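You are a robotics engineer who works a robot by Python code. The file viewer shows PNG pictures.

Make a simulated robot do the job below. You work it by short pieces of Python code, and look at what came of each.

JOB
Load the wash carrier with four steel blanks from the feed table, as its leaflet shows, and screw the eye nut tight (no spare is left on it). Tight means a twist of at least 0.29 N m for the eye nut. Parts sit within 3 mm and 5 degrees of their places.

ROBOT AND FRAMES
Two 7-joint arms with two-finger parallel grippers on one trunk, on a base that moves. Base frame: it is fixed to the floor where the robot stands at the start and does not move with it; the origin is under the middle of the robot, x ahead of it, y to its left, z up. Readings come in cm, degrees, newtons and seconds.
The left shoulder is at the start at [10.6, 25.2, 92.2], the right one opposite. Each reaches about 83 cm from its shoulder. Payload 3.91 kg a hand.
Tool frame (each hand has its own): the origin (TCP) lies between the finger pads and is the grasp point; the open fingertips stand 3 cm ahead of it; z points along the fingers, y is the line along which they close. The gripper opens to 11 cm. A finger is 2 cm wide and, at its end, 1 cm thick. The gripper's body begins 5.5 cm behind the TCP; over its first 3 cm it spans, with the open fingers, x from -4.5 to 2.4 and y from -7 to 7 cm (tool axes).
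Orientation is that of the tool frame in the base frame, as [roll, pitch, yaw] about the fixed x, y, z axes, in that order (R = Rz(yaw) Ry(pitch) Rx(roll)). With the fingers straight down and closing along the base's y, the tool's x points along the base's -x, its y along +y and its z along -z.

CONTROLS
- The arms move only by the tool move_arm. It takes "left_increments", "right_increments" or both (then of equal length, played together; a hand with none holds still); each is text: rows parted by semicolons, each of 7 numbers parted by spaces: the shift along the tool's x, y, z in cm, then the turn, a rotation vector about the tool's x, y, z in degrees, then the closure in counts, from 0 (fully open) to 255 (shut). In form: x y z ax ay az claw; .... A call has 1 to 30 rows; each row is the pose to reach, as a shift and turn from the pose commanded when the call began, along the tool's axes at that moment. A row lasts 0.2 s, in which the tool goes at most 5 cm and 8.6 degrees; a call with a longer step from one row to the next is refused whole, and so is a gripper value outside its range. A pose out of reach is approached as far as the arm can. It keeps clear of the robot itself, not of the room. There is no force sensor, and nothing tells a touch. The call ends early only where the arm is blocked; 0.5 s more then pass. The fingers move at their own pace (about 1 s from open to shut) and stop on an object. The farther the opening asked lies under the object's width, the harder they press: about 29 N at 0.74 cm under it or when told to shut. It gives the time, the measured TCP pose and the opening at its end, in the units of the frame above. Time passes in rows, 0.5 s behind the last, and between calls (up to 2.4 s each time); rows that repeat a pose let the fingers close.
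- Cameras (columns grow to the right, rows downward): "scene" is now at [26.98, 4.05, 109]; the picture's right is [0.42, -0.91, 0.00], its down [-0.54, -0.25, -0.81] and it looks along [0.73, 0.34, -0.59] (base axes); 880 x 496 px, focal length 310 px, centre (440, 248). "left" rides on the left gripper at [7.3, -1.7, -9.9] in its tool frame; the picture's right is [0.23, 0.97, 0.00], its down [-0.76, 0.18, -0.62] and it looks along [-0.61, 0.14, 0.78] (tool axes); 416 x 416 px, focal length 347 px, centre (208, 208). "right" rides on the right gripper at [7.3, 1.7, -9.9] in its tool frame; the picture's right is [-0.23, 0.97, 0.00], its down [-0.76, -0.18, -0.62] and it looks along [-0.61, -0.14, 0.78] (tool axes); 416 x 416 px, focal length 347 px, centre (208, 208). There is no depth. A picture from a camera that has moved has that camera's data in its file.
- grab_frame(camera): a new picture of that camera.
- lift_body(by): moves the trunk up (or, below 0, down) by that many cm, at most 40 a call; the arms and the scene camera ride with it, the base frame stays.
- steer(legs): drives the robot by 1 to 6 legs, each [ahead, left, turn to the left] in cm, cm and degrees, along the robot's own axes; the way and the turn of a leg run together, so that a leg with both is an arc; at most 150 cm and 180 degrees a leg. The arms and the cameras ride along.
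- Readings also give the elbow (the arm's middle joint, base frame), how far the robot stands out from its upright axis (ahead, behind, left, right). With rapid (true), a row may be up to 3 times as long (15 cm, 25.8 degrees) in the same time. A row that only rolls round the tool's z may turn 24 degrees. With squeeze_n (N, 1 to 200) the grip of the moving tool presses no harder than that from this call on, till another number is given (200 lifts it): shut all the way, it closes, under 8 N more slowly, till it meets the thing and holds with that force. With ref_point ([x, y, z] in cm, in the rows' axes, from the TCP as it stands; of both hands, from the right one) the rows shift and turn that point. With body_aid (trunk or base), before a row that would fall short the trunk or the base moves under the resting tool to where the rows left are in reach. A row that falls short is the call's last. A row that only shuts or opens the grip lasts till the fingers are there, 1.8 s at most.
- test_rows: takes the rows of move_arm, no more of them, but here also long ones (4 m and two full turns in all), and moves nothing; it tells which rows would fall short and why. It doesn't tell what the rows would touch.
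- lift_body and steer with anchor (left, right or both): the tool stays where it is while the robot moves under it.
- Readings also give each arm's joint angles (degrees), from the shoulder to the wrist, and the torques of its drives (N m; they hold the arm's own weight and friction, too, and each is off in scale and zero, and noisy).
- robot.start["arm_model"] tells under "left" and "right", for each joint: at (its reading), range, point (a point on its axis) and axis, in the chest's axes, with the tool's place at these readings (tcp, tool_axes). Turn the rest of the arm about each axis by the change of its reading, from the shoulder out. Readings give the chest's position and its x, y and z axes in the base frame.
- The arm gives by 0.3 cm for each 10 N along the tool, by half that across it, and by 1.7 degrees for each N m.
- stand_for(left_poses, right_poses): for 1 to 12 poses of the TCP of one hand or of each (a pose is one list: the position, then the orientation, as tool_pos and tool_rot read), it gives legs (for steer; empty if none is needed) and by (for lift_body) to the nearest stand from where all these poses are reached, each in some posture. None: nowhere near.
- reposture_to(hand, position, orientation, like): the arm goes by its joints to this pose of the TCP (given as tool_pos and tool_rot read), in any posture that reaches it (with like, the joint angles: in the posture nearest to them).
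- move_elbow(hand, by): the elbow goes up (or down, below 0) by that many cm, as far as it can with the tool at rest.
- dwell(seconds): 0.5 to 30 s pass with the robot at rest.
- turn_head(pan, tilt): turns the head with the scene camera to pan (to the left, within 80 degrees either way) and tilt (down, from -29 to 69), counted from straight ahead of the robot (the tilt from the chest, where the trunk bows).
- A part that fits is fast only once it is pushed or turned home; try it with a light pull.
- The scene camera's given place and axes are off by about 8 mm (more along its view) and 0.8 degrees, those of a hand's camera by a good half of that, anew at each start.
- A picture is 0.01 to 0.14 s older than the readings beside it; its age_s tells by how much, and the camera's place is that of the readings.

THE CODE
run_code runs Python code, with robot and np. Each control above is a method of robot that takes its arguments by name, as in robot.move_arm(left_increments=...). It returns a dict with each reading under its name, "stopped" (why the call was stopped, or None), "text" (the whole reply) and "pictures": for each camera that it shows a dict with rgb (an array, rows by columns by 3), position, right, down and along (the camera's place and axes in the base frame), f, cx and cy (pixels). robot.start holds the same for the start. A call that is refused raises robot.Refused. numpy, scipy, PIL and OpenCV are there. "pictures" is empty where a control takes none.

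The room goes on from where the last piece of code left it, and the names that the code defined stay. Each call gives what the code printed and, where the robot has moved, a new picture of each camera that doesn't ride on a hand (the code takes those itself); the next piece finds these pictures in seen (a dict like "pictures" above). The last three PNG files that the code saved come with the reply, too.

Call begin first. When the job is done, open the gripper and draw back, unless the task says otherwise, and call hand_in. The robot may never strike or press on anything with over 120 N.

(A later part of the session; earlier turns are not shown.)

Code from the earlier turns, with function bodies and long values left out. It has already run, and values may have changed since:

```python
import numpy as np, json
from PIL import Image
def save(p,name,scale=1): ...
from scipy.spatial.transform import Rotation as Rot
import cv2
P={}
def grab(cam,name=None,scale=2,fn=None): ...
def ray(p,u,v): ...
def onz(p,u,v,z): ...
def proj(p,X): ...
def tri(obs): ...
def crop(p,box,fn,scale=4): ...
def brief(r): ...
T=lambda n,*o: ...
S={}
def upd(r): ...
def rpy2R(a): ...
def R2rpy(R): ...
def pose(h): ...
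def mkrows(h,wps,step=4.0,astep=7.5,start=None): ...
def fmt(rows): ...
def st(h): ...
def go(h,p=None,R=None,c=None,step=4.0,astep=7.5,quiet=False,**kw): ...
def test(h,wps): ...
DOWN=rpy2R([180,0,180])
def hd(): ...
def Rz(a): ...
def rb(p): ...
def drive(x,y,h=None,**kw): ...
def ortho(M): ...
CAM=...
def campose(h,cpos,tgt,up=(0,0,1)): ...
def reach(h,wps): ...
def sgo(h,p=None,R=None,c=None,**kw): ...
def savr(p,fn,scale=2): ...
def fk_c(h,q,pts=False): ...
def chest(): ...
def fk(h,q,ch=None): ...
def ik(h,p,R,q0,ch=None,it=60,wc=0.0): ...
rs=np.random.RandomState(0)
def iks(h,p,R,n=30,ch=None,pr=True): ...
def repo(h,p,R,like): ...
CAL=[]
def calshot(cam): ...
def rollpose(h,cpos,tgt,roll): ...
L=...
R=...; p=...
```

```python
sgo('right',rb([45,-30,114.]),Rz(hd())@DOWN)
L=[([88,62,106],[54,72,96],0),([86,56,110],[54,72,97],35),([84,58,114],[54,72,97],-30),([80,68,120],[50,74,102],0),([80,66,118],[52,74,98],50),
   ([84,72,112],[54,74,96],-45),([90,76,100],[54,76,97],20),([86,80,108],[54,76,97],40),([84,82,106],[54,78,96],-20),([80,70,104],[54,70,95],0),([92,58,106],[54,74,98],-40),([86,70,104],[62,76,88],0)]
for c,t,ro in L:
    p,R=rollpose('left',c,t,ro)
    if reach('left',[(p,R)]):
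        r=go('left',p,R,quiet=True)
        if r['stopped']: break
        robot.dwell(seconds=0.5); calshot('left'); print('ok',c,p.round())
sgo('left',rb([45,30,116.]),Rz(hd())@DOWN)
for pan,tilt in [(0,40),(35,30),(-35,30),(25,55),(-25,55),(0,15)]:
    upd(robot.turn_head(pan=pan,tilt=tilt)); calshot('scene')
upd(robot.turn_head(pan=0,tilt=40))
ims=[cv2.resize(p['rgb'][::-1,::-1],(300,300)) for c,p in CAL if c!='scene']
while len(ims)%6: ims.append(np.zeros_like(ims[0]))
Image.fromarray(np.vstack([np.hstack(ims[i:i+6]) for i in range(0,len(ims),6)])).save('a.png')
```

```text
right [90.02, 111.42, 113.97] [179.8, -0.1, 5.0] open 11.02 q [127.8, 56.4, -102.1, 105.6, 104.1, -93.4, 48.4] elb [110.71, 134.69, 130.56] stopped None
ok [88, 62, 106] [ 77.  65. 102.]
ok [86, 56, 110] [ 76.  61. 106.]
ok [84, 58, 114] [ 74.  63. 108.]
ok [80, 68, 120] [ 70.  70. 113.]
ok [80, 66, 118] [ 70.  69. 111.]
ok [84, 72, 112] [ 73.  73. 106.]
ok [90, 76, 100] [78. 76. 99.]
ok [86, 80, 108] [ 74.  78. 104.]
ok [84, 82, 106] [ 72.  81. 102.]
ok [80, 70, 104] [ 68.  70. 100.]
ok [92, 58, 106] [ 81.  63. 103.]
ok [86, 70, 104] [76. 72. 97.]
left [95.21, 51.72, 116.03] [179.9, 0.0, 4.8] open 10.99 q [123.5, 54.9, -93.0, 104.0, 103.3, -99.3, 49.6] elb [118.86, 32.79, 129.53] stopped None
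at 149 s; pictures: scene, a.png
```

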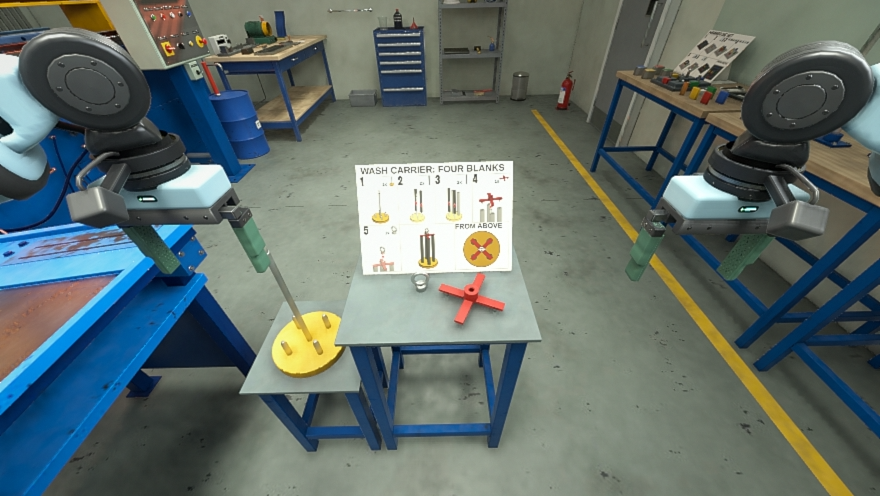

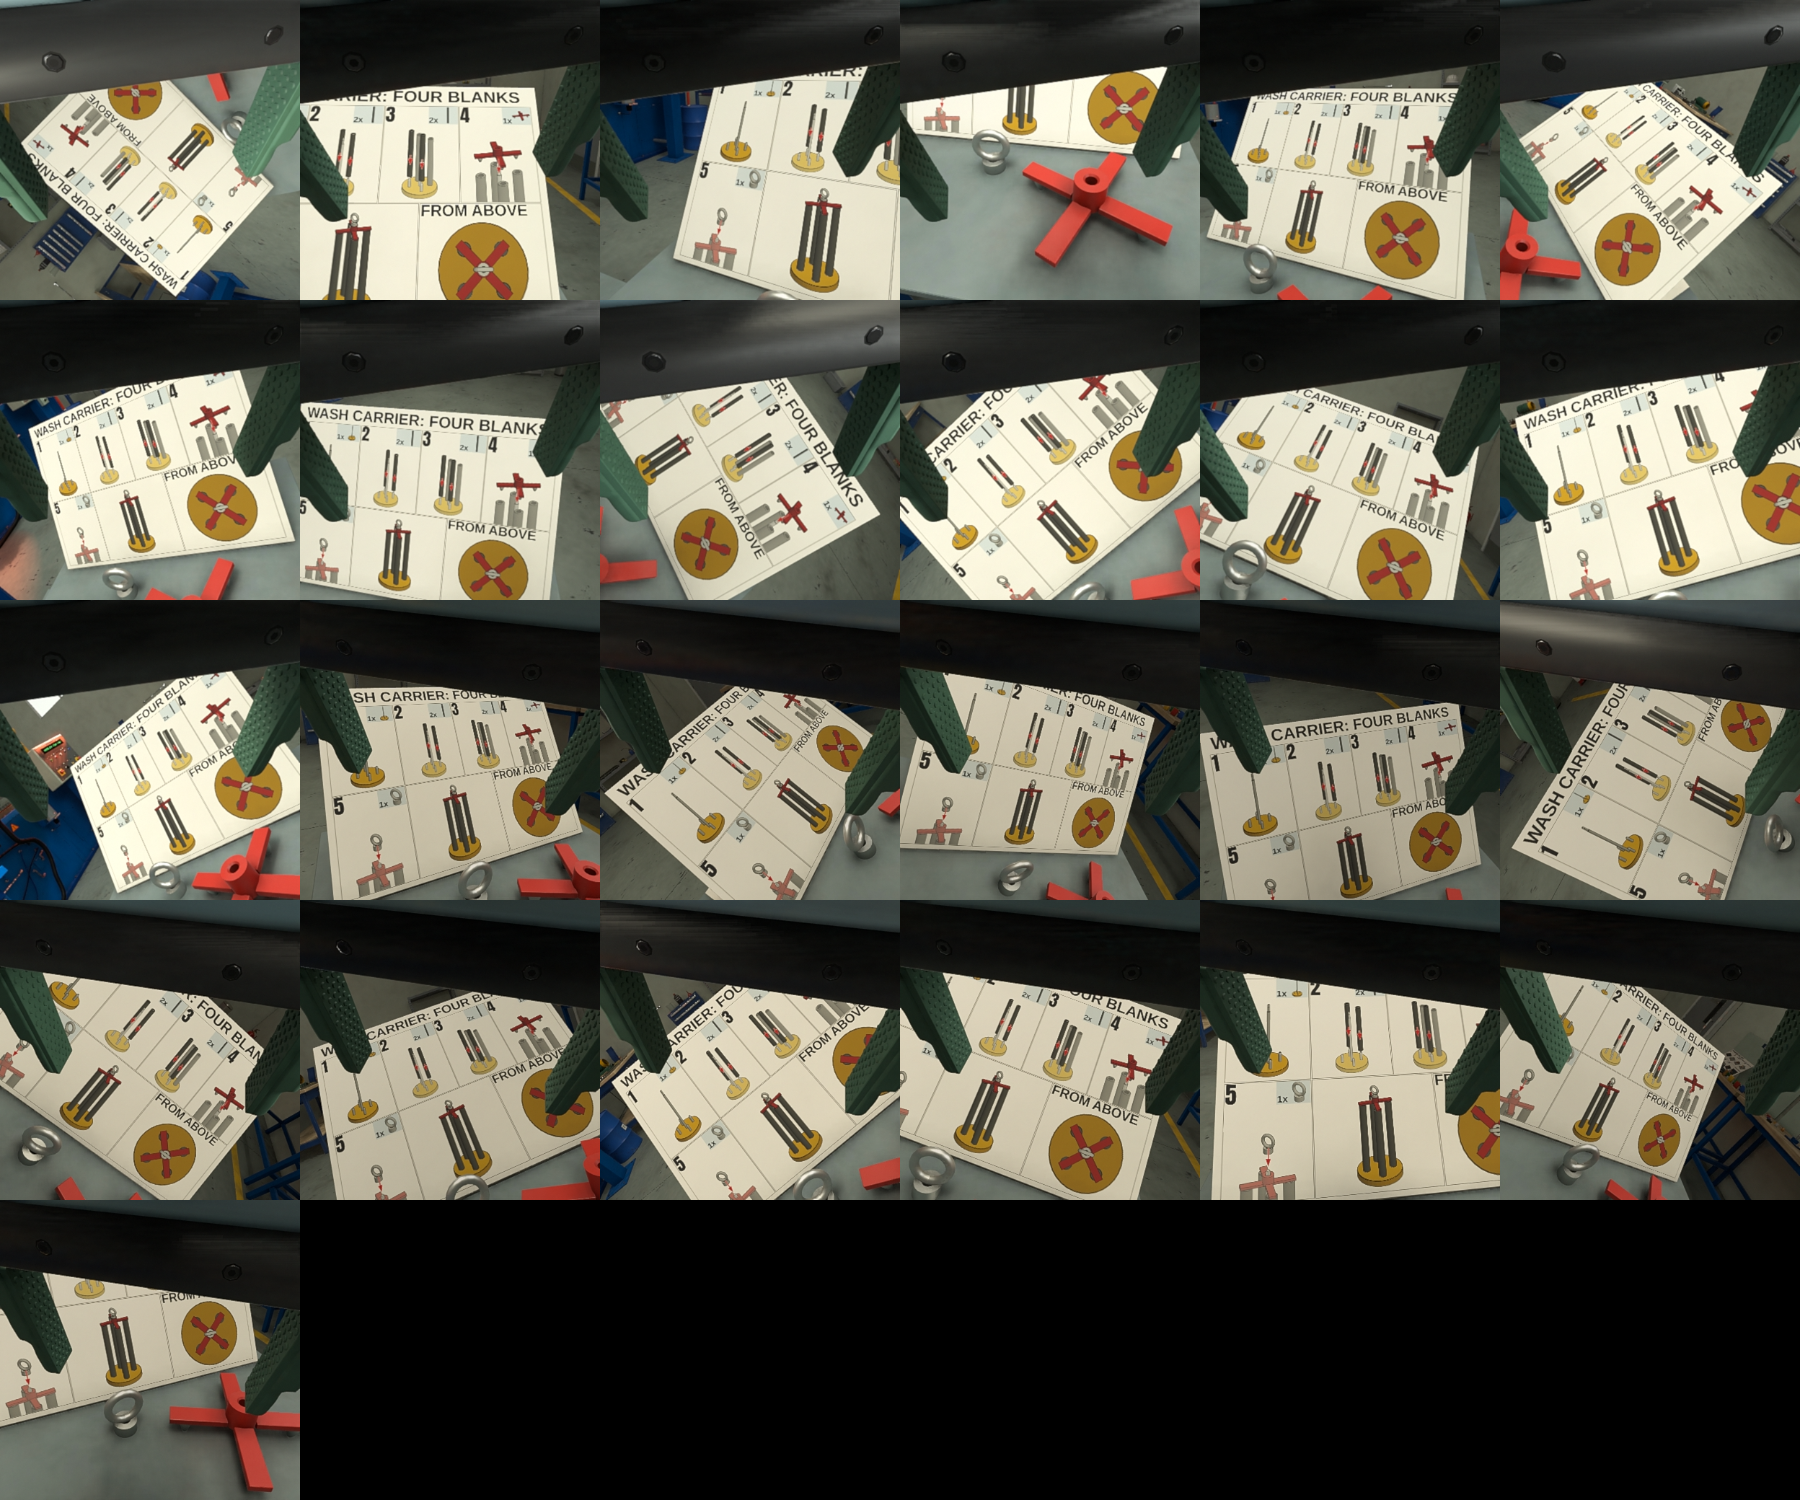

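```python
from scipy.optimize import least_squares
import pickle
sift=cv2.SIFT_create()
def camRT(p): return np.array(p['position'],float),ortho(np.array([p['right'],p['down'],p['along']]).T)
def handmask(cam):
    m=np.ones((416,416),np.uint8)*255
    pts=[[(0,0),(416,0),(416,215),(380,250),(335,250),(315,210),(365,100),(0,150)],[(0,140),(75,255),(75,312),(35,315),(0,285)]]
    for q in pts:
        q=np.array(q)
        if cam=='left': q[:,0]=416-q[:,0]
        cv2.fillPoly(m,[q.astype(np.int32)],0)
    return cv2.erode(m,np.ones((21,21),np.uint8))[::-1,::-1].copy()
HM={c:handmask(c) for c in ['left','right']}
O0=np.array([47.,53.5,104.5]); e1=np.array([-np.sin(np.radians(5)),np.cos(np.radians(5)),0]); e2=np.array([np.cos(np.radians(5))*np.sin(np.radians(25)),np.sin(np.radians(5))*np.sin(np.radians(25)),-np.cos(np.radians(25))])
PL0=np.array([e1,e2,np.cross(e1,e2)]).T
SC=16.;W,H=int(48*SC),int(34*SC)
def rect(cam,p,c,Rc,O,PL):
    K=np.array([[p['f'],0,p['cx']-.5],[0,p['f'],p['cy']-.5],[0,0,1]])
    Hm=K@Rc.T@np.array([PL[:,0]/SC,PL[:,1]/SC,O-3*PL[:,0]-3*PL[:,1]-c]).T
    g=cv2.cvtColor(p['rgb'],cv2.COLOR_RGB2GRAY)
    im=cv2.warpPerspective(g,Hm,(W,H),flags=cv2.INTER_CUBIC|cv2.WARP_INVERSE_MAP)
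    m=HM[cam] if cam in HM else np.ones(g.shape,np.uint8)*255
    mk=cv2.warpPerspective(m,Hm,(W,H),flags=cv2.INTER_NEAREST|cv2.WARP_INVERSE_MAP)
    return im,mk,Hm
F=[]
for cam,p in CAL:
    im,mk,Hm=rect(cam,p,*camRT(p),O0,PL0)
    k,d=sift.detectAndCompute(cv2.normalize(im,None,0,255,cv2.NORM_MINMAX),mk)
    xy=np.array([a.pt for a in k]); uv=cv2.perspectiveTransform(xy[None],Hm)[0]+.5
    F.append((xy,uv,d,im))
MM=[]
bf=cv2.BFMatcher()
for i in range(len(CAL)):
    for j in range(i):
        m=[a for a,b in bf.knnMatch(F[i][2],F[j][2],k=2) if a.distance<0.75*b.distance]
        if len(m)<12: continue
        a=np.array([x.queryIdx for x in m]);b=np.array([x.trainIdx for x in m])
        Hh,inl=cv2.findHomography(F[i][0][a],F[j][0][b],cv2.RANSAC,1.5)
        if Hh is None: continue
        inl=inl[:,0]>0
        if inl.sum()>=12:
            s=rs.permutation(np.where(inl)[0])[:25]
            for t in s: MM.append((i,j,*F[i][1][a[t]],*F[j][1][b[t]]))
MM=np.array(MM);print(len(MM),[int(((MM[:,0]==i)|(MM[:,1]==i)).sum()) for i in range(len(CAL))])
N=len(CAL); ci=np.array([['left','right','scene'].index(c) for c,p in CAL])
C0=np.array([camRT(p)[0] for c,p in CAL]);R0s=np.array([camRT(p)[1] for c,p in CAL])
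KK=np.array([[p['f'],p['cx'],p['cy']] for c,p in CAL])
def unpack(x):
    mo=x[:18].reshape(3,6); dv=x[21:].reshape(N,6)+mo[ci]
    C=C0+np.einsum('nij,nj->ni',R0s,dv[:,:3]); R=R0s@Rot.from_rotvec(np.radians(dv[:,3:])).as_matrix()
    PL=PL0@Rot.from_rotvec(np.radians([x[18],x[19],0])).as_matrix(); O=O0+PL0[:,2]*x[20]
    return C,R,O,PL
def bp(i,uv,C,R,O,PL):
    d=np.c_[(uv-KK[i,1:])/KK[i,:1],np.ones(len(i))]; d=np.einsum('nij,nj->ni',R[i],d)
    t=((O-C[i])@PL[:,2])/(d@PL[:,2]); return (C[i]+d*t[:,None]-O)@PL[:,:2],t/KK[i,0]
def res(x):
    U=unpack(x); a,sa=bp(MM[:,0].astype(int),MM[:,2:4],*U); b,sb=bp(MM[:,1].astype(int),MM[:,4:6],*U)
    r=((a-b)/np.sqrt(sa**2+sb**2)[:,None]/0.8).ravel()
    return np.r_[r,(x[21:].reshape(N,6)/[.06,.06,.06,.1,.1,.1]).ravel(),(x[:18].reshape(3,6)/[.7,.7,.9,.8,.8,.8]).ravel()]
sol=least_squares(res,np.zeros(21+6*N),loss='soft_l1',max_nfev=25)
x=sol.x; np.set_printoptions(suppress=True,linewidth=160)
print(x[:18].reshape(3,6).round(2),x[18:21]); print(x[21:].reshape(N,6).round(2)); print(np.std(sol.fun[:2*len(MM)])*0.8)
cov=np.linalg.inv(sol.jac.T@sol.jac);print(np.sqrt(np.diag(cov))[:18].reshape(3,6).round(2))
```

```text
12234 [766, 766, 749, 694, 738, 775, 775, 775, 775, 769, 775, 775, 775, 775, 775, 775, 775, 775, 769, 775, 775, 770, 775, 747, 775, 738, 737, 775, 772, 750, 766, 762]
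[[ 0.02 -0.43 -0.61 -0.12 -0.08  0.03]
 [-0.04 -0.29  0.36 -0.16  0.01 -0.04]
 [-0.2  -0.32  1.54 -0.07 -0.8   0.87]] [-4.97854646 -1.15839129  0.38952714]
[[ 0.01 -0.02 -0.04  0.04  0.04  0.06]
 [ 0.01 -0.01 -0.    0.    0.01 -0.05]
 [ 0.04  0.02  0.12  0.02  0.12 -0.11]
 [ 0.26  0.04 -0.07  0.01 -0.33  0.05]
 [ 0.02  0.01 -0.01 -0.    0.   -0.02]
 [ 0.04 -0.02  0.03  0.06  0.05 -0.02]
 [-0.07  0.03 -0.01 -0.05 -0.03  0.  ]
 [-0.02 -0.01 -0.03 -0.05  0.02  0.07]
 [-0.04  0.03  0.1  -0.1  -0.    0.04]
 [-0.01 -0.04  0.05  0.03  0.    0.03]
 [ 0.   -0.02 -0.07  0.03 -0.03 -0.06]
 [-0.02  0.02 -0.   -0.07 -0.08 -0.08]
 [ 0.01  0.01  0.01  0.04  0.04 -0.  ]
 [-0.06 -0.03 -0.01  0.   -0.01  0.03]
 [-0.07 -0.03 -0.02  0.02 -0.06 -0.1 ]
 [ 0.01  0.04  0.03 -0.03 -0.07  0.02]
 [ 0.01 -0.08 -0.04  0.1   0.01  0.  ]
 [-0.04  0.04 -0.03 -0.02 -0.03  0.09]
 [ 0.    0.06 -0.09  0.04  0.04  0.05]
 [ 0.09  0.03  0.09 -0.07  0.1  -0.03]
 [ 0.04 -0.    0.06 -0.02  0.08  0.01]
 [-0.04 -0.   -0.02 -0.04 -0.12 -0.03]
 [ 0.02 -0.02  0.01  0.04  0.    0.  ]
 [-0.02 -0.06  0.14  0.    0.04  0.01]
 [ 0.01 -0.02  0.   -0.02  0.03 -0.07]
 [-0.01  0.01 -0.05 -0.   -0.04  0.03]
 [-0.   -0.    0.    0.   -0.01  0.01]
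 [-0.01 -0.   -0.02  0.04  0.02  0.02]
 [-0.    0.01  0.   -0.03  0.01 -0.02]
 [ 0.01 -0.01  0.02  0.03 -0.03  0.02]
 [-0.02 -0.01  0.02 -0.01 -0.02  0.02]
 [ 0.   -0.   -0.01 -0.03  0.03 -0.03]]
8.341219084718096
[[0.05 0.04 0.07 0.06 0.06 0.07]
 [0.04 0.04 0.07 0.06 0.06 0.07]
 [0.07 0.09 0.12 0.07 0.06 0.07]]
at 149 s; pictures: none, as the robot has not moved
```

```python
for thr in (6,2):
    e=np.linalg.norm(res(x)[:2*len(MM)].reshape(-1,2),axis=1)*0.8
    MM=MM[e<thr]; print(len(MM))
    sol=least_squares(res,x,loss='soft_l1',max_nfev=15); x=sol.x
    print(x[:18].reshape(3,6).round(2),x[18:21],np.std(sol.fun[:2*len(MM)])*0.8, x[21:].reshape(N,6).std(0).round(3))
MO=dict(zip(['left','right','scene'],x[:18].reshape(3,6)))
def fix(cam,p):
    if p.get('fixed'): return p
    c,Rc=camRT(p); q=dict(p); mo=MO[cam]
    q['raw']=(c,Rc); c=c+Rc@mo[:3]; Rc=Rc@Rot.from_rotvec(np.radians(mo[3:])).as_matrix()
    q.update(position=c,right=Rc[:,0],down=Rc[:,1],along=Rc[:,2],fixed=True,cam=cam); return q
def grab(cam,name=None,scale=2,fn=None):
    r=robot.grab_frame(camera=cam); p=fix(cam,r['pictures'][cam])
    p['tools']={h:pose(h) for h in('left','right')}
    if name: P[name]=p
    if fn: save(p,fn,scale)
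    return p
for n in list(P): P[n]=fix('scene' if P[n]['f']==310 else 'right',P[n])
T('rod top',('start',371,102),('hi1',501,213),('hi2',248.5,279),('t4',258,237),('t3',675,149))
T('rod base',('start',397,291),('hi1',488.5,317.5),('hi2',300,386),('t4',308,338))
T('table far-right',('start',356,177),('hi1',470,230),('hi2',231,308),('t4',335,343),('t3',631,231))
T('feed far-left',('start',563,68),('hi1',657,145),('hi2',372,162),('t3',437,136))
from PIL import ImageDraw
def overlay(p,pts=(),lines=(),fn='a.png',scale=2,box=None,flip=False):
    im=Image.fromarray(p['rgb']); box=box or (0,0,im.width,im.height); im=im.crop(box)
    im=im.resize((int(im.width*scale),int(im.height*scale)),Image.BICUBIC); d=ImageDraw.Draw(im)
    f=lambda X:tuple((proj(p,X)-box[:2])*scale)
    for X in pts:
        u,v=f(X); d.line([u-5,v,u+5,v],fill=(255,0,255)); d.line([u,v-5,u,v+5],fill=(255,0,255))
    for l in lines: d.line([f(X) for X in l],fill=(0,255,0))
    if flip: im=im.rotate(180)
    if fn: im.save(fn)
    return im
ims=[]
for h in ['left','right']:
    p=grab(h); p0,R0=pose(h)
    ls=[[p0+R0@np.array(a) for a in [(-1,s*5.5,-3),(-1,s*5.5,3),(1,s*5.5,3),(1,s*5.5,-3)]] for s in(-1,1)]
    ims.append(np.array(overlay(p,lines=ls,fn=None,flip=True)))
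Image.fromarray(np.hstack(ims)).save('a.png')
```

```text
12114
[[ 0.01 -0.41 -0.61 -0.11 -0.07 -0.05]
 [-0.06 -0.28  0.37 -0.16  0.05 -0.12]
 [-0.2  -0.35  1.56 -0.09 -0.8   0.8 ]] [-4.9809769  -1.16899477  0.37128917] 0.15174608613512963 [0.034 0.029 0.05  0.041 0.045 0.045]
12114
[[ 0.01 -0.41 -0.61 -0.11 -0.07 -0.05]
 [-0.06 -0.28  0.37 -0.16  0.05 -0.12]
 [-0.2  -0.35  1.56 -0.09 -0.8   0.8 ]] [-4.98097658 -1.16899567  0.37128884] 0.15174608625630143 [0.034 0.029 0.05  0.041 0.045 0.045]
rod top [70.75 36.91 98.24] [[-0.1, 0.1], [0.2, -0.2], [-0.7, 0.1], [-1.3, -0.1], [0.2, 0.5]]
rod base [70.26 36.55 58.27] [[0.3, -0.0], [-0.4, -0.1], [0.6, -0.4], [0.4, -0.2]]
table far-right [83.47 54.35 77.75] [[-0.8, 0.4], [0.0, -0.6], [-0.7, 1.1], [-1.0, 0.7], [-0.6, -0.6]]
feed far-left [150.72  18.48  94.56] [[-0.8, 0.7], [1.5, -1.1], [-0.2, 0.6], [0.1, 0.1]]
at 149 s; pictures: a.png
```

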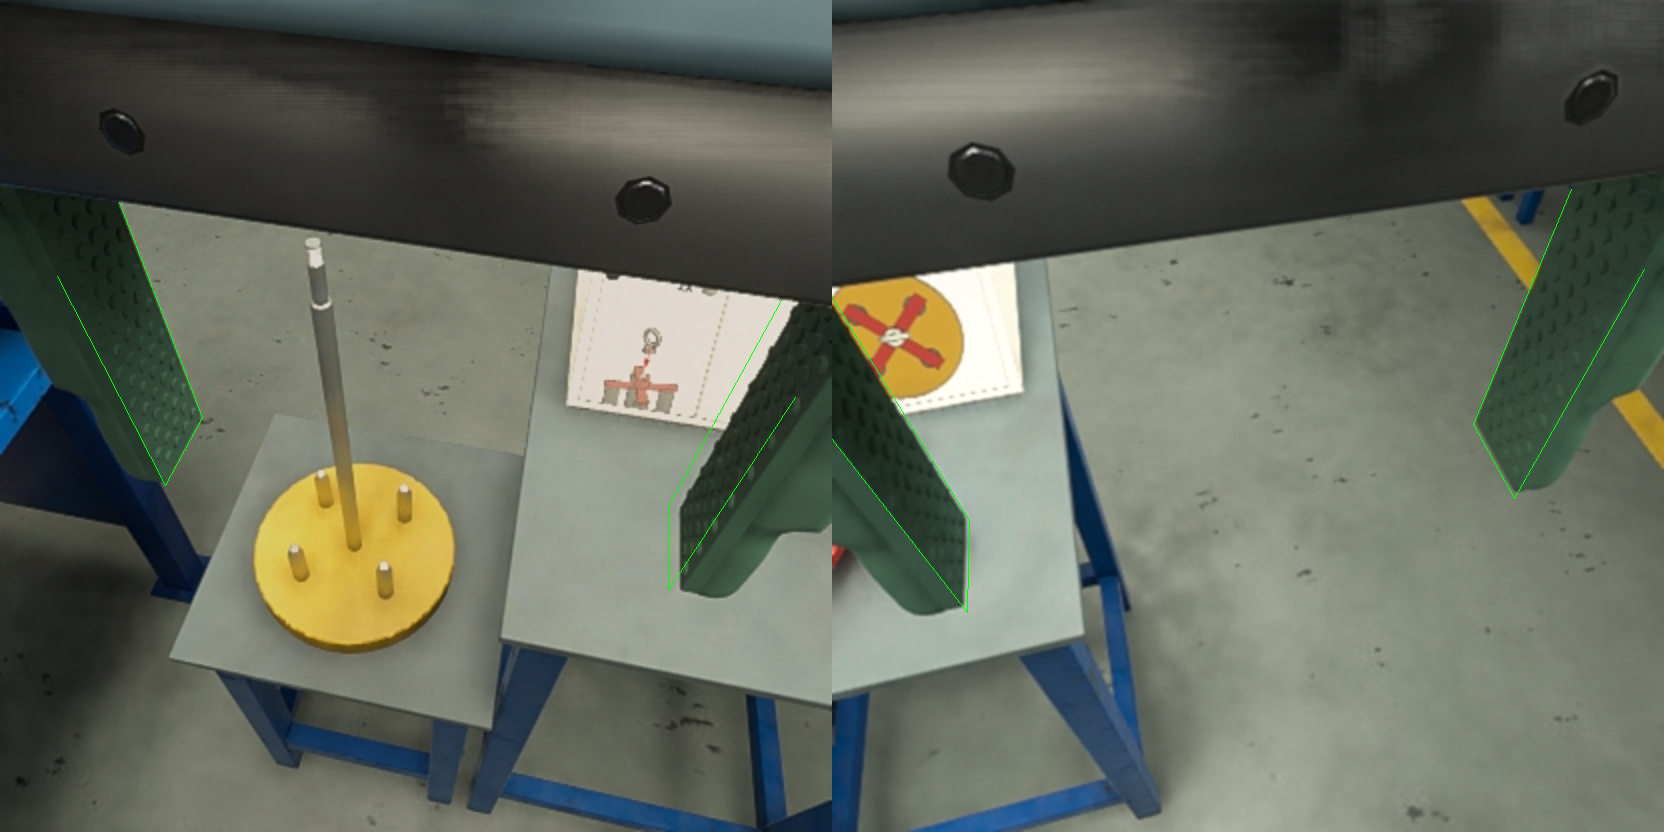

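```python
pickle.dump(MO,open('MO.pkl','wb'))
upd(robot.turn_head(pan=0,tilt=40))
drive(132,72,-100)
brief(S)
p=grab('scene','f1',2,'a.png')
```

```text
at [132.33, 72.33, -99.9] None
stopped None
clock 154.9
left_tool_pos [153.74, 22.52, 116.06]
left_tool_rot [-179.8, 0.0, 80.1]
left_opening 10.99
left_joint angles [123.4, 55.0, -92.9, 104.0, 103.4, -99.2, 49.4]
right_tool_pos [94.76, 32.81, 113.9]
right_tool_rot [179.9, -0.1, 80.3]
right_opening 11.02
right_joint angles [129.1, 56.2, -103.7, 105.6, 104.6, -92.7, 48.3]
robot x, y, heading [132.33, 72.33, -99.9]
chest position [131.86, 70.99, 123.28]
trunk travel left (down, up) [-48.1, 3.3]
stands out [50.4, 28.0, 57.6, 58.6]
at 155 s; pictures: scene, a.png
```

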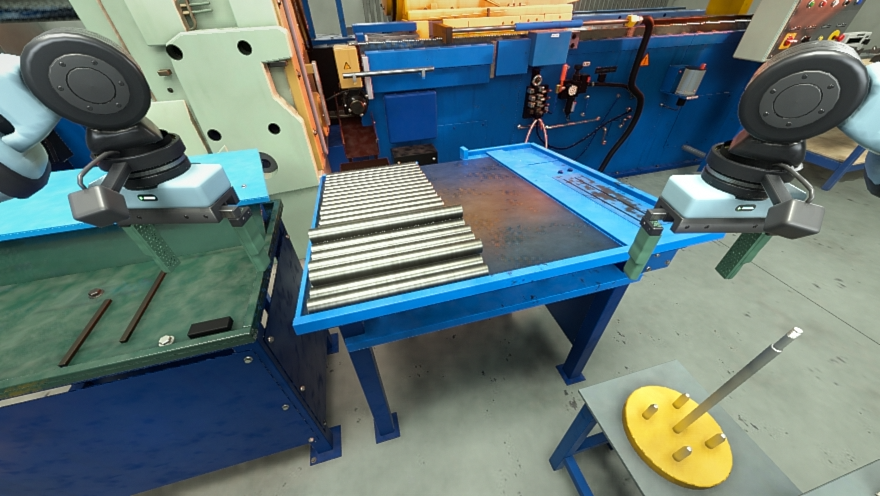

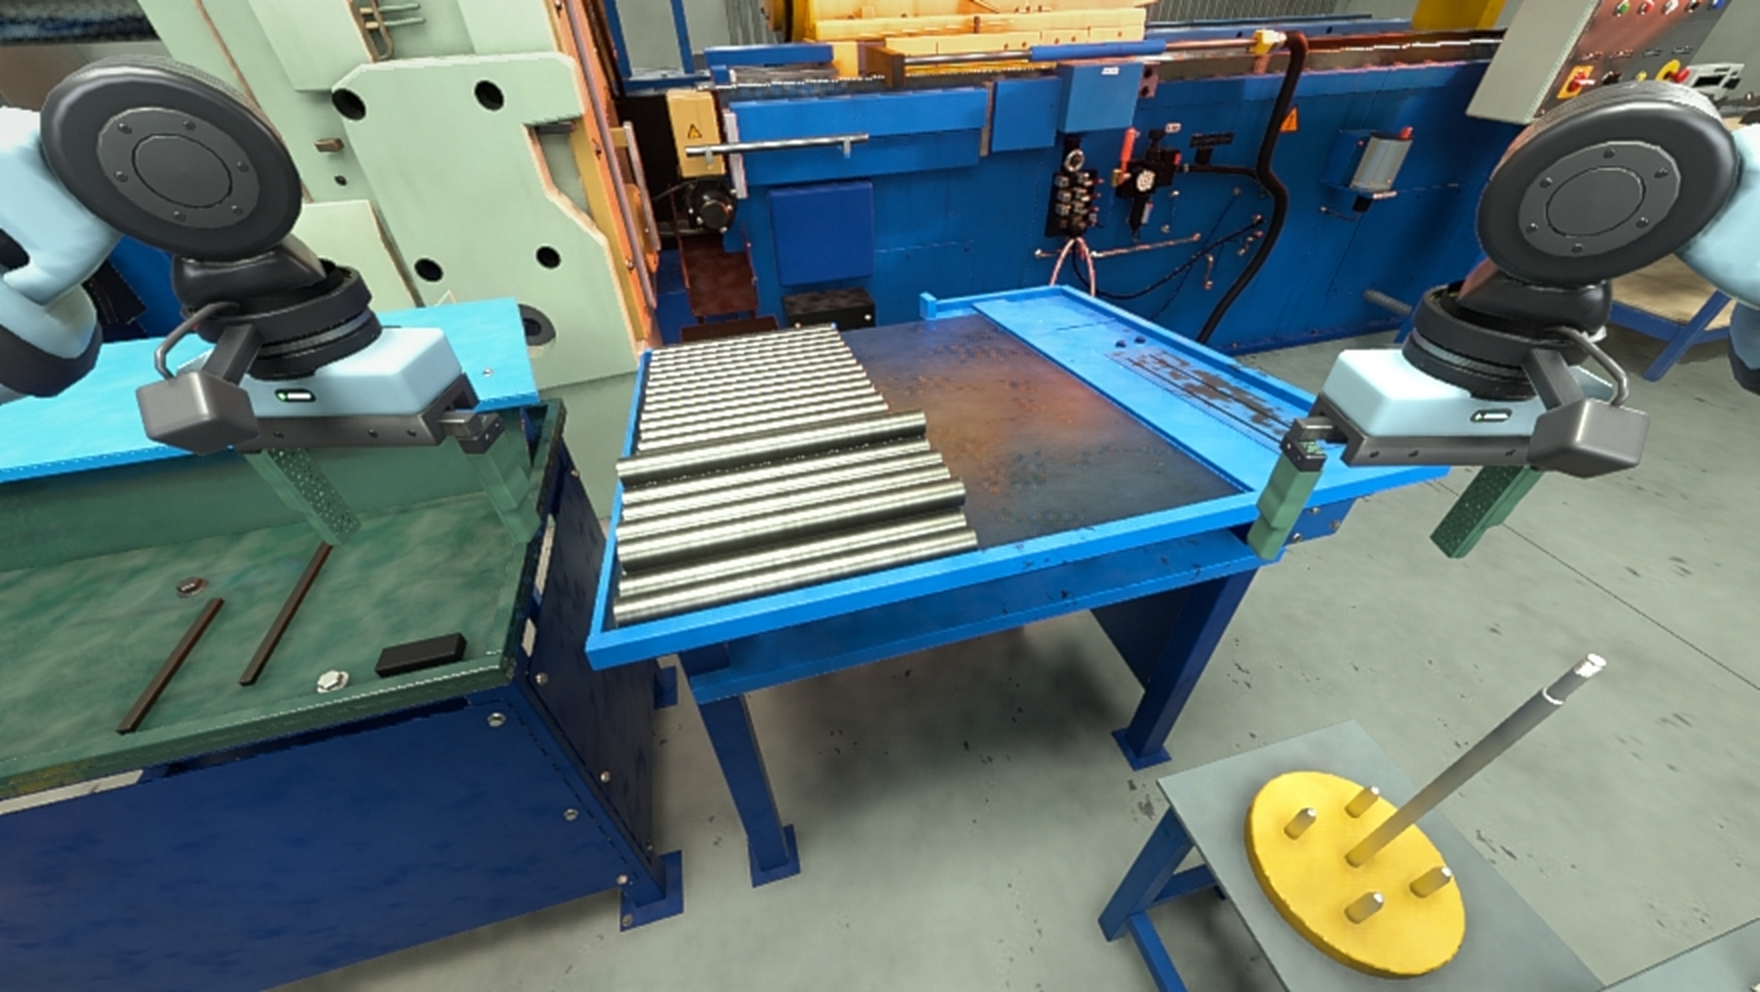

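```python
drive(128,60,-90)
TD=lambda yaw: Rz(yaw)@DOWN
sgo('right',[98,8,116],TD(-40))
p,R=campose('right',np.array([88,2,112.]),[114,3,106],up=(0,0,-1)); print(p,R2rpy(R))
if reach('right',[(p,R)]):
    go('right',p,R); savr(grab('right','e1'),'a.png',2.5)
else:
    iks('right',p,R)
```

```text
at [128.0, 59.63, -89.5] None
right [97.92, 8.04, 116.14] [179.8, -0.1, 140.2] open 11.02 q [124.6, 47.0, -98.8, 87.4, 103.3, -96.6, -9.9] elb [80.34, 33.07, 130.83] stopped None
[100.01559594   2.464206   108.90161866] [-169.60093226   37.19873352 -161.06927927]
right [100.07, 2.56, 108.88] [-169.2, 36.9, -161.0] open 11.02 q [103.1, 47.6, -84.9, 68.2, 123.8, -80.6, -86.8] elb [80.0, 31.94, 122.66] stopped None
at 161 s; pictures: scene, a.png
```

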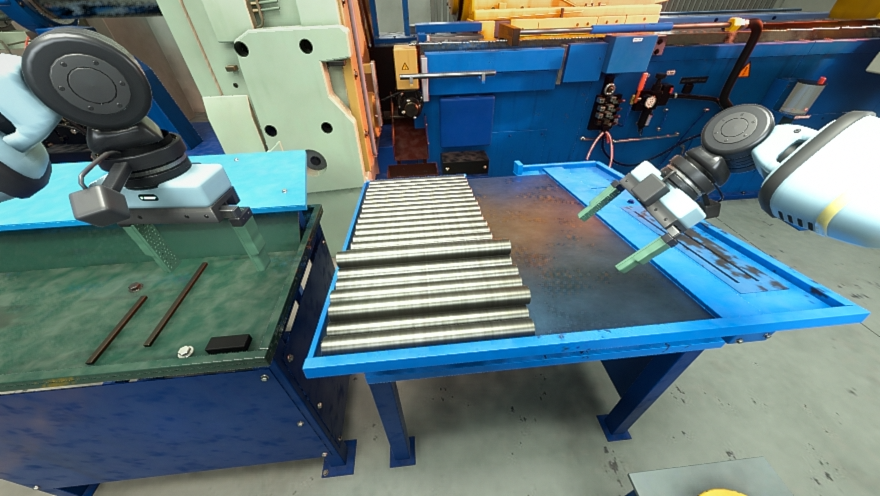

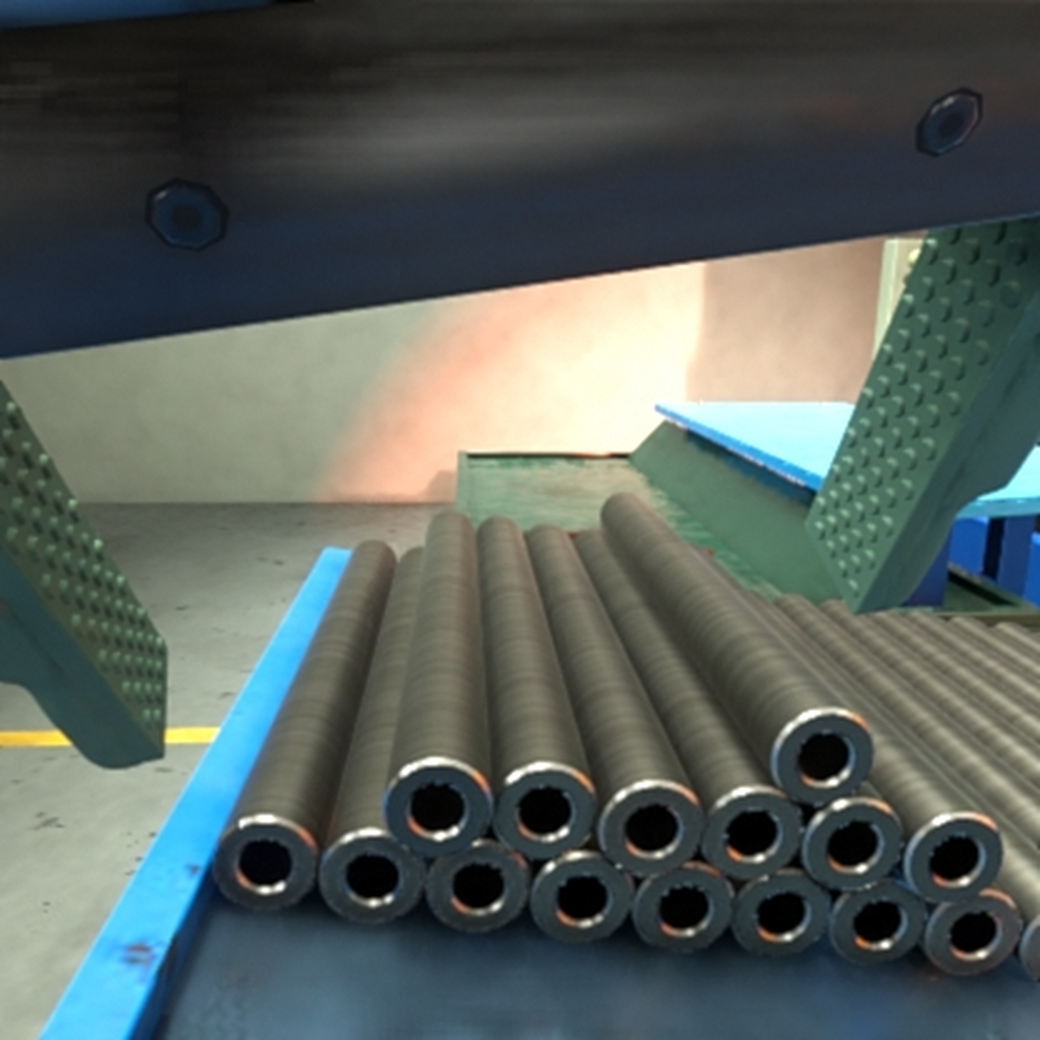

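```python
p,R=campose('right',np.array([92,14,110.]),[114,4,104],up=(0,0,-1))
sgo('right',p,R); robot.dwell(seconds=0.5); savr(grab('right','e2'),'a.png',2.5)
p,R=campose('right',np.array([92,-5,110.]),[114,0,104],up=(0,0,-1))
sgo('right',p,R); robot.dwell(seconds=0.5); savr(grab('right','e3'),'b.png',2.5)
```

```text
right [102.91, 9.07, 106.68] [-170.1, 36.1, 172.0] open 11.02 q [104.3, 63.1, -91.2, 104.0, 107.2, -55.0, -43.4] elb [74.48, 38.84, 122.56] stopped None
right [103.64, -2.31, 106.5] [-170.3, 35.8, -151.1] open 11.02 q [101.8, 27.7, -83.7, 37.8, 121.5, -92.3, -104.5] elb [90.31, 26.01, 121.51] stopped None
at 166 s; pictures: scene, a.png, b.png
```

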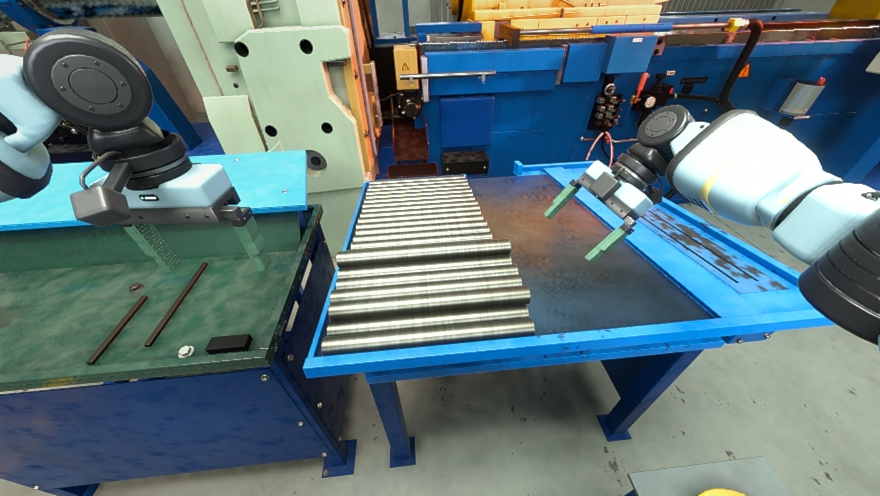

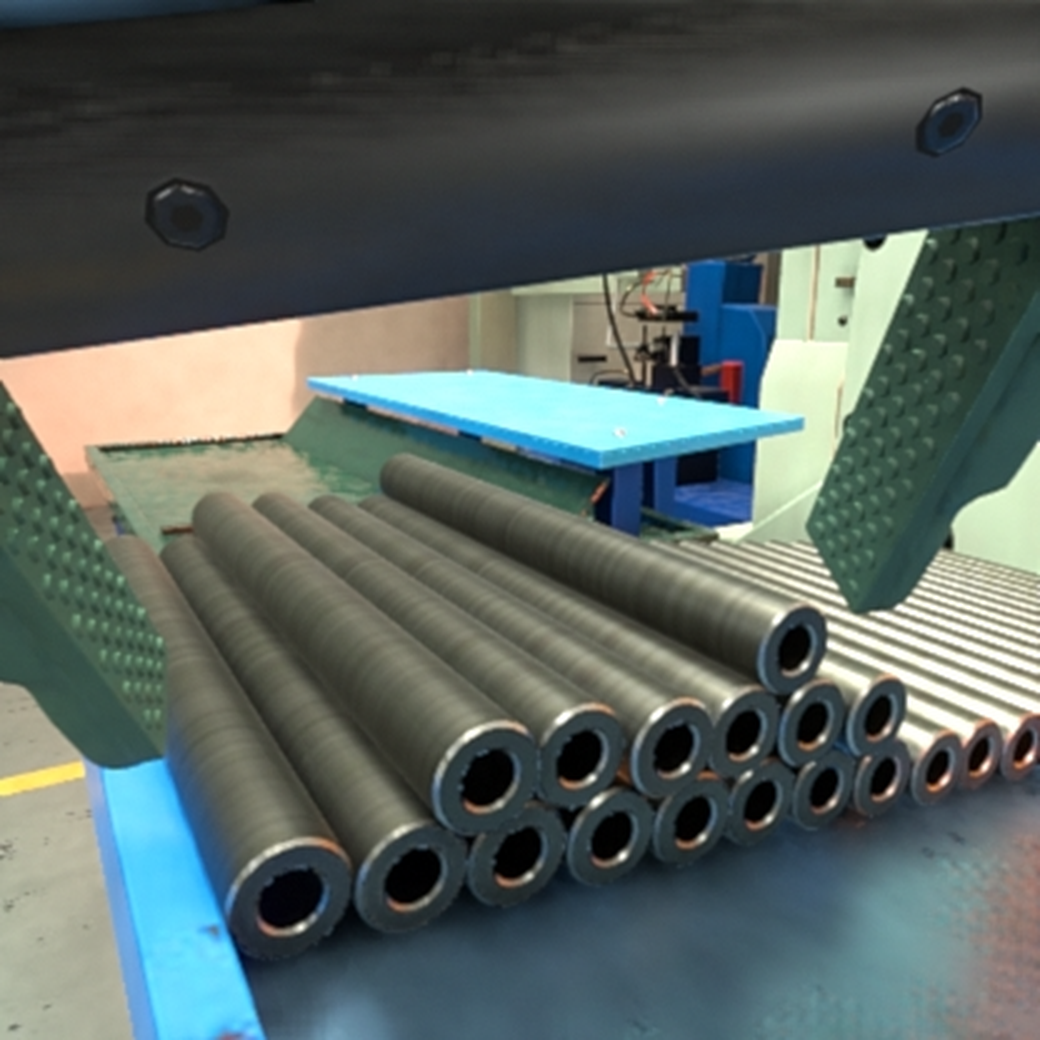

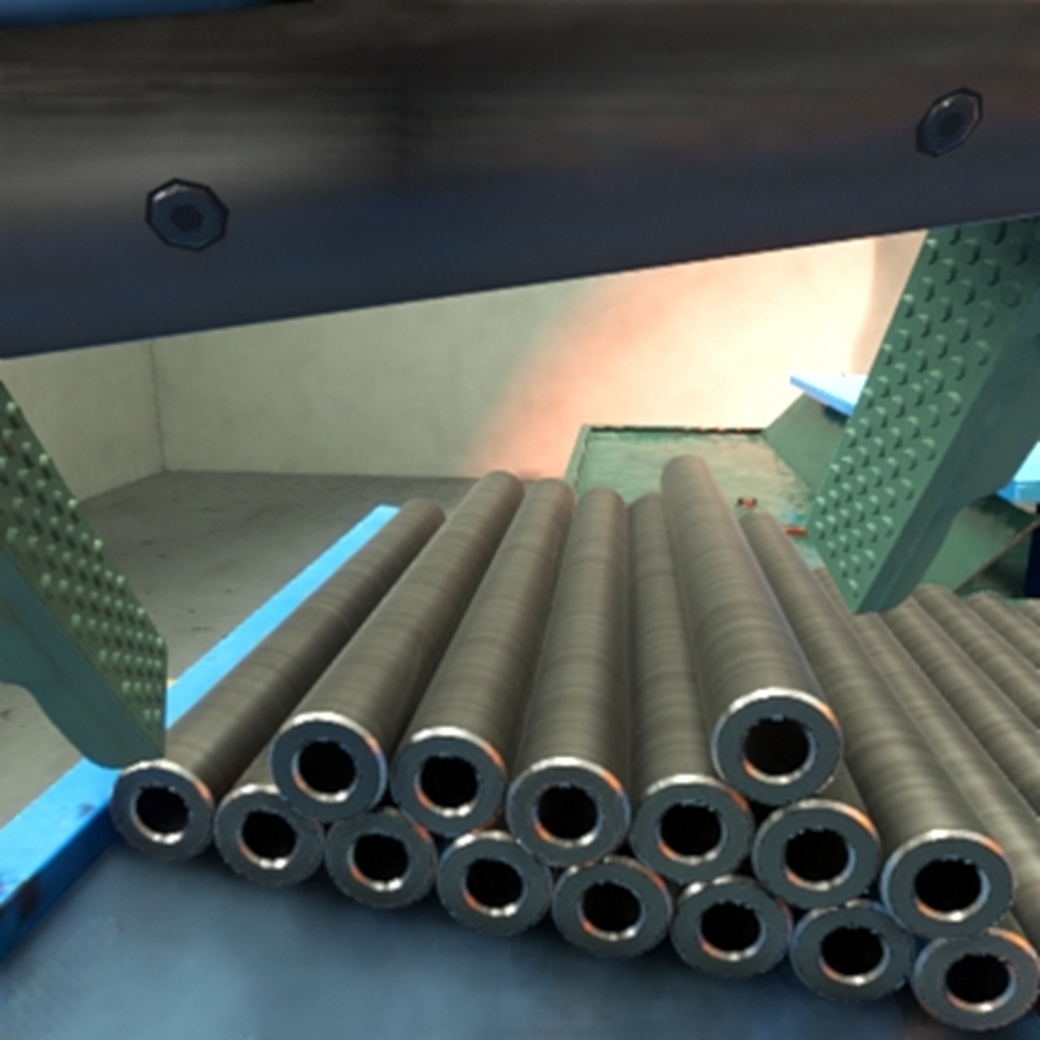

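```python
def FL(n,u,v,s=2.5): return (n,416-u/s,416-v/s)
TH=4.9; RR=Rz(TH)
ends={'B1':[(265,864),(289,901),(162,810)],'B2':[(372,877),(412,878),(268,835)],'B3':[(478,887),(516,856),(380,860)],'B4':[(582,897),(610,836),(494,885)],'B5':[(683,908),(689,820),(611,908)],'B6':[(784,914),(759,803),(730,928)],
'S1':[(438,807),(485,779),(328,766)],'S2':[(545,811),(579,756),(448,783)],'S3':[(650,829),(672,749),(569,812)],'S4':[(752,833),(741,732),(691,830)],'S5':[(852,844),(812,723),(816,854)],'S6':[(953,858),(876,715),(948,884)],'T':[(822,757),(792,650),(776,747)]}
E={}
for k,v in ends.items():
    X,e=tri([FL(n,*uv) for n,uv in zip(['e1','e2','e3'],v)]); E[k]=X; print(k,X,(RR.T@X).round(2),np.abs(e).max())
ax=RR[:,0]
def circ(c,a,r,n=40):
    a=np.array(a,float);a/=np.linalg.norm(a);u=np.cross(a,[0.3,0.5,0.7]);u/=np.linalg.norm(u);v=np.cross(a,u)
    return [np.array(c)+r*(np.cos(t)*u+np.sin(t)*v) for t in np.linspace(0,2*np.pi,n)]
ls=[]
for k in E: ls+=[circ(E[k],ax,1.7),circ(E[k],ax,0.85)]
for k in ['S1','T','B1']: ls+=[circ(E[k]+35*ax,ax,1.7)]
overlay(P['e2'],lines=ls,fn='a.png',scale=3,flip=True)
overlay(P['e3'],lines=ls,fn='b.png',scale=3,flip=True)
p=grab('scene','f2'); overlay(p,lines=ls,fn='c.png',scale=6,box=(300,220,560,380));
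```

```text
B1 [112.99  11.17  94.06] [113.53   1.48  94.06] 1.4
B2 [113.17   7.71  93.58] [113.41  -1.98  93.58] 1.3
B3 [113.57   4.26  93.02] [113.52  -5.46  93.02] 1.1
B4 [113.81   0.78  92.59] [113.46  -8.94  92.59] 1.1
B5 [114.24  -2.66  92.02] [113.6  -12.41  92.02] 0.9
B6 [114.69  -6.15  91.58] [113.75 -15.92  91.58] 0.9
S1 [113.01   5.5   96.3 ] [113.07  -4.17  96.3 ] 1.1
S2 [113.66   2.08  95.87] [113.42  -7.64  95.87] 1.1
S3 [113.74  -1.41  95.31] [113.2  -11.12  95.31] 1.6
S4 [114.43  -4.84  94.84] [113.6  -14.6   94.84] 0.8
S5 [114.59  -8.25  94.43] [113.47 -18.01  94.43] 1.0
S6 [114.8  -11.74  93.91] [113.38 -21.5   93.91] 1.0
T [114.56  -6.96  97.59] [113.55 -16.72  97.59] 0.9
at 166 s; pictures: a.png, b.png, c.png
```

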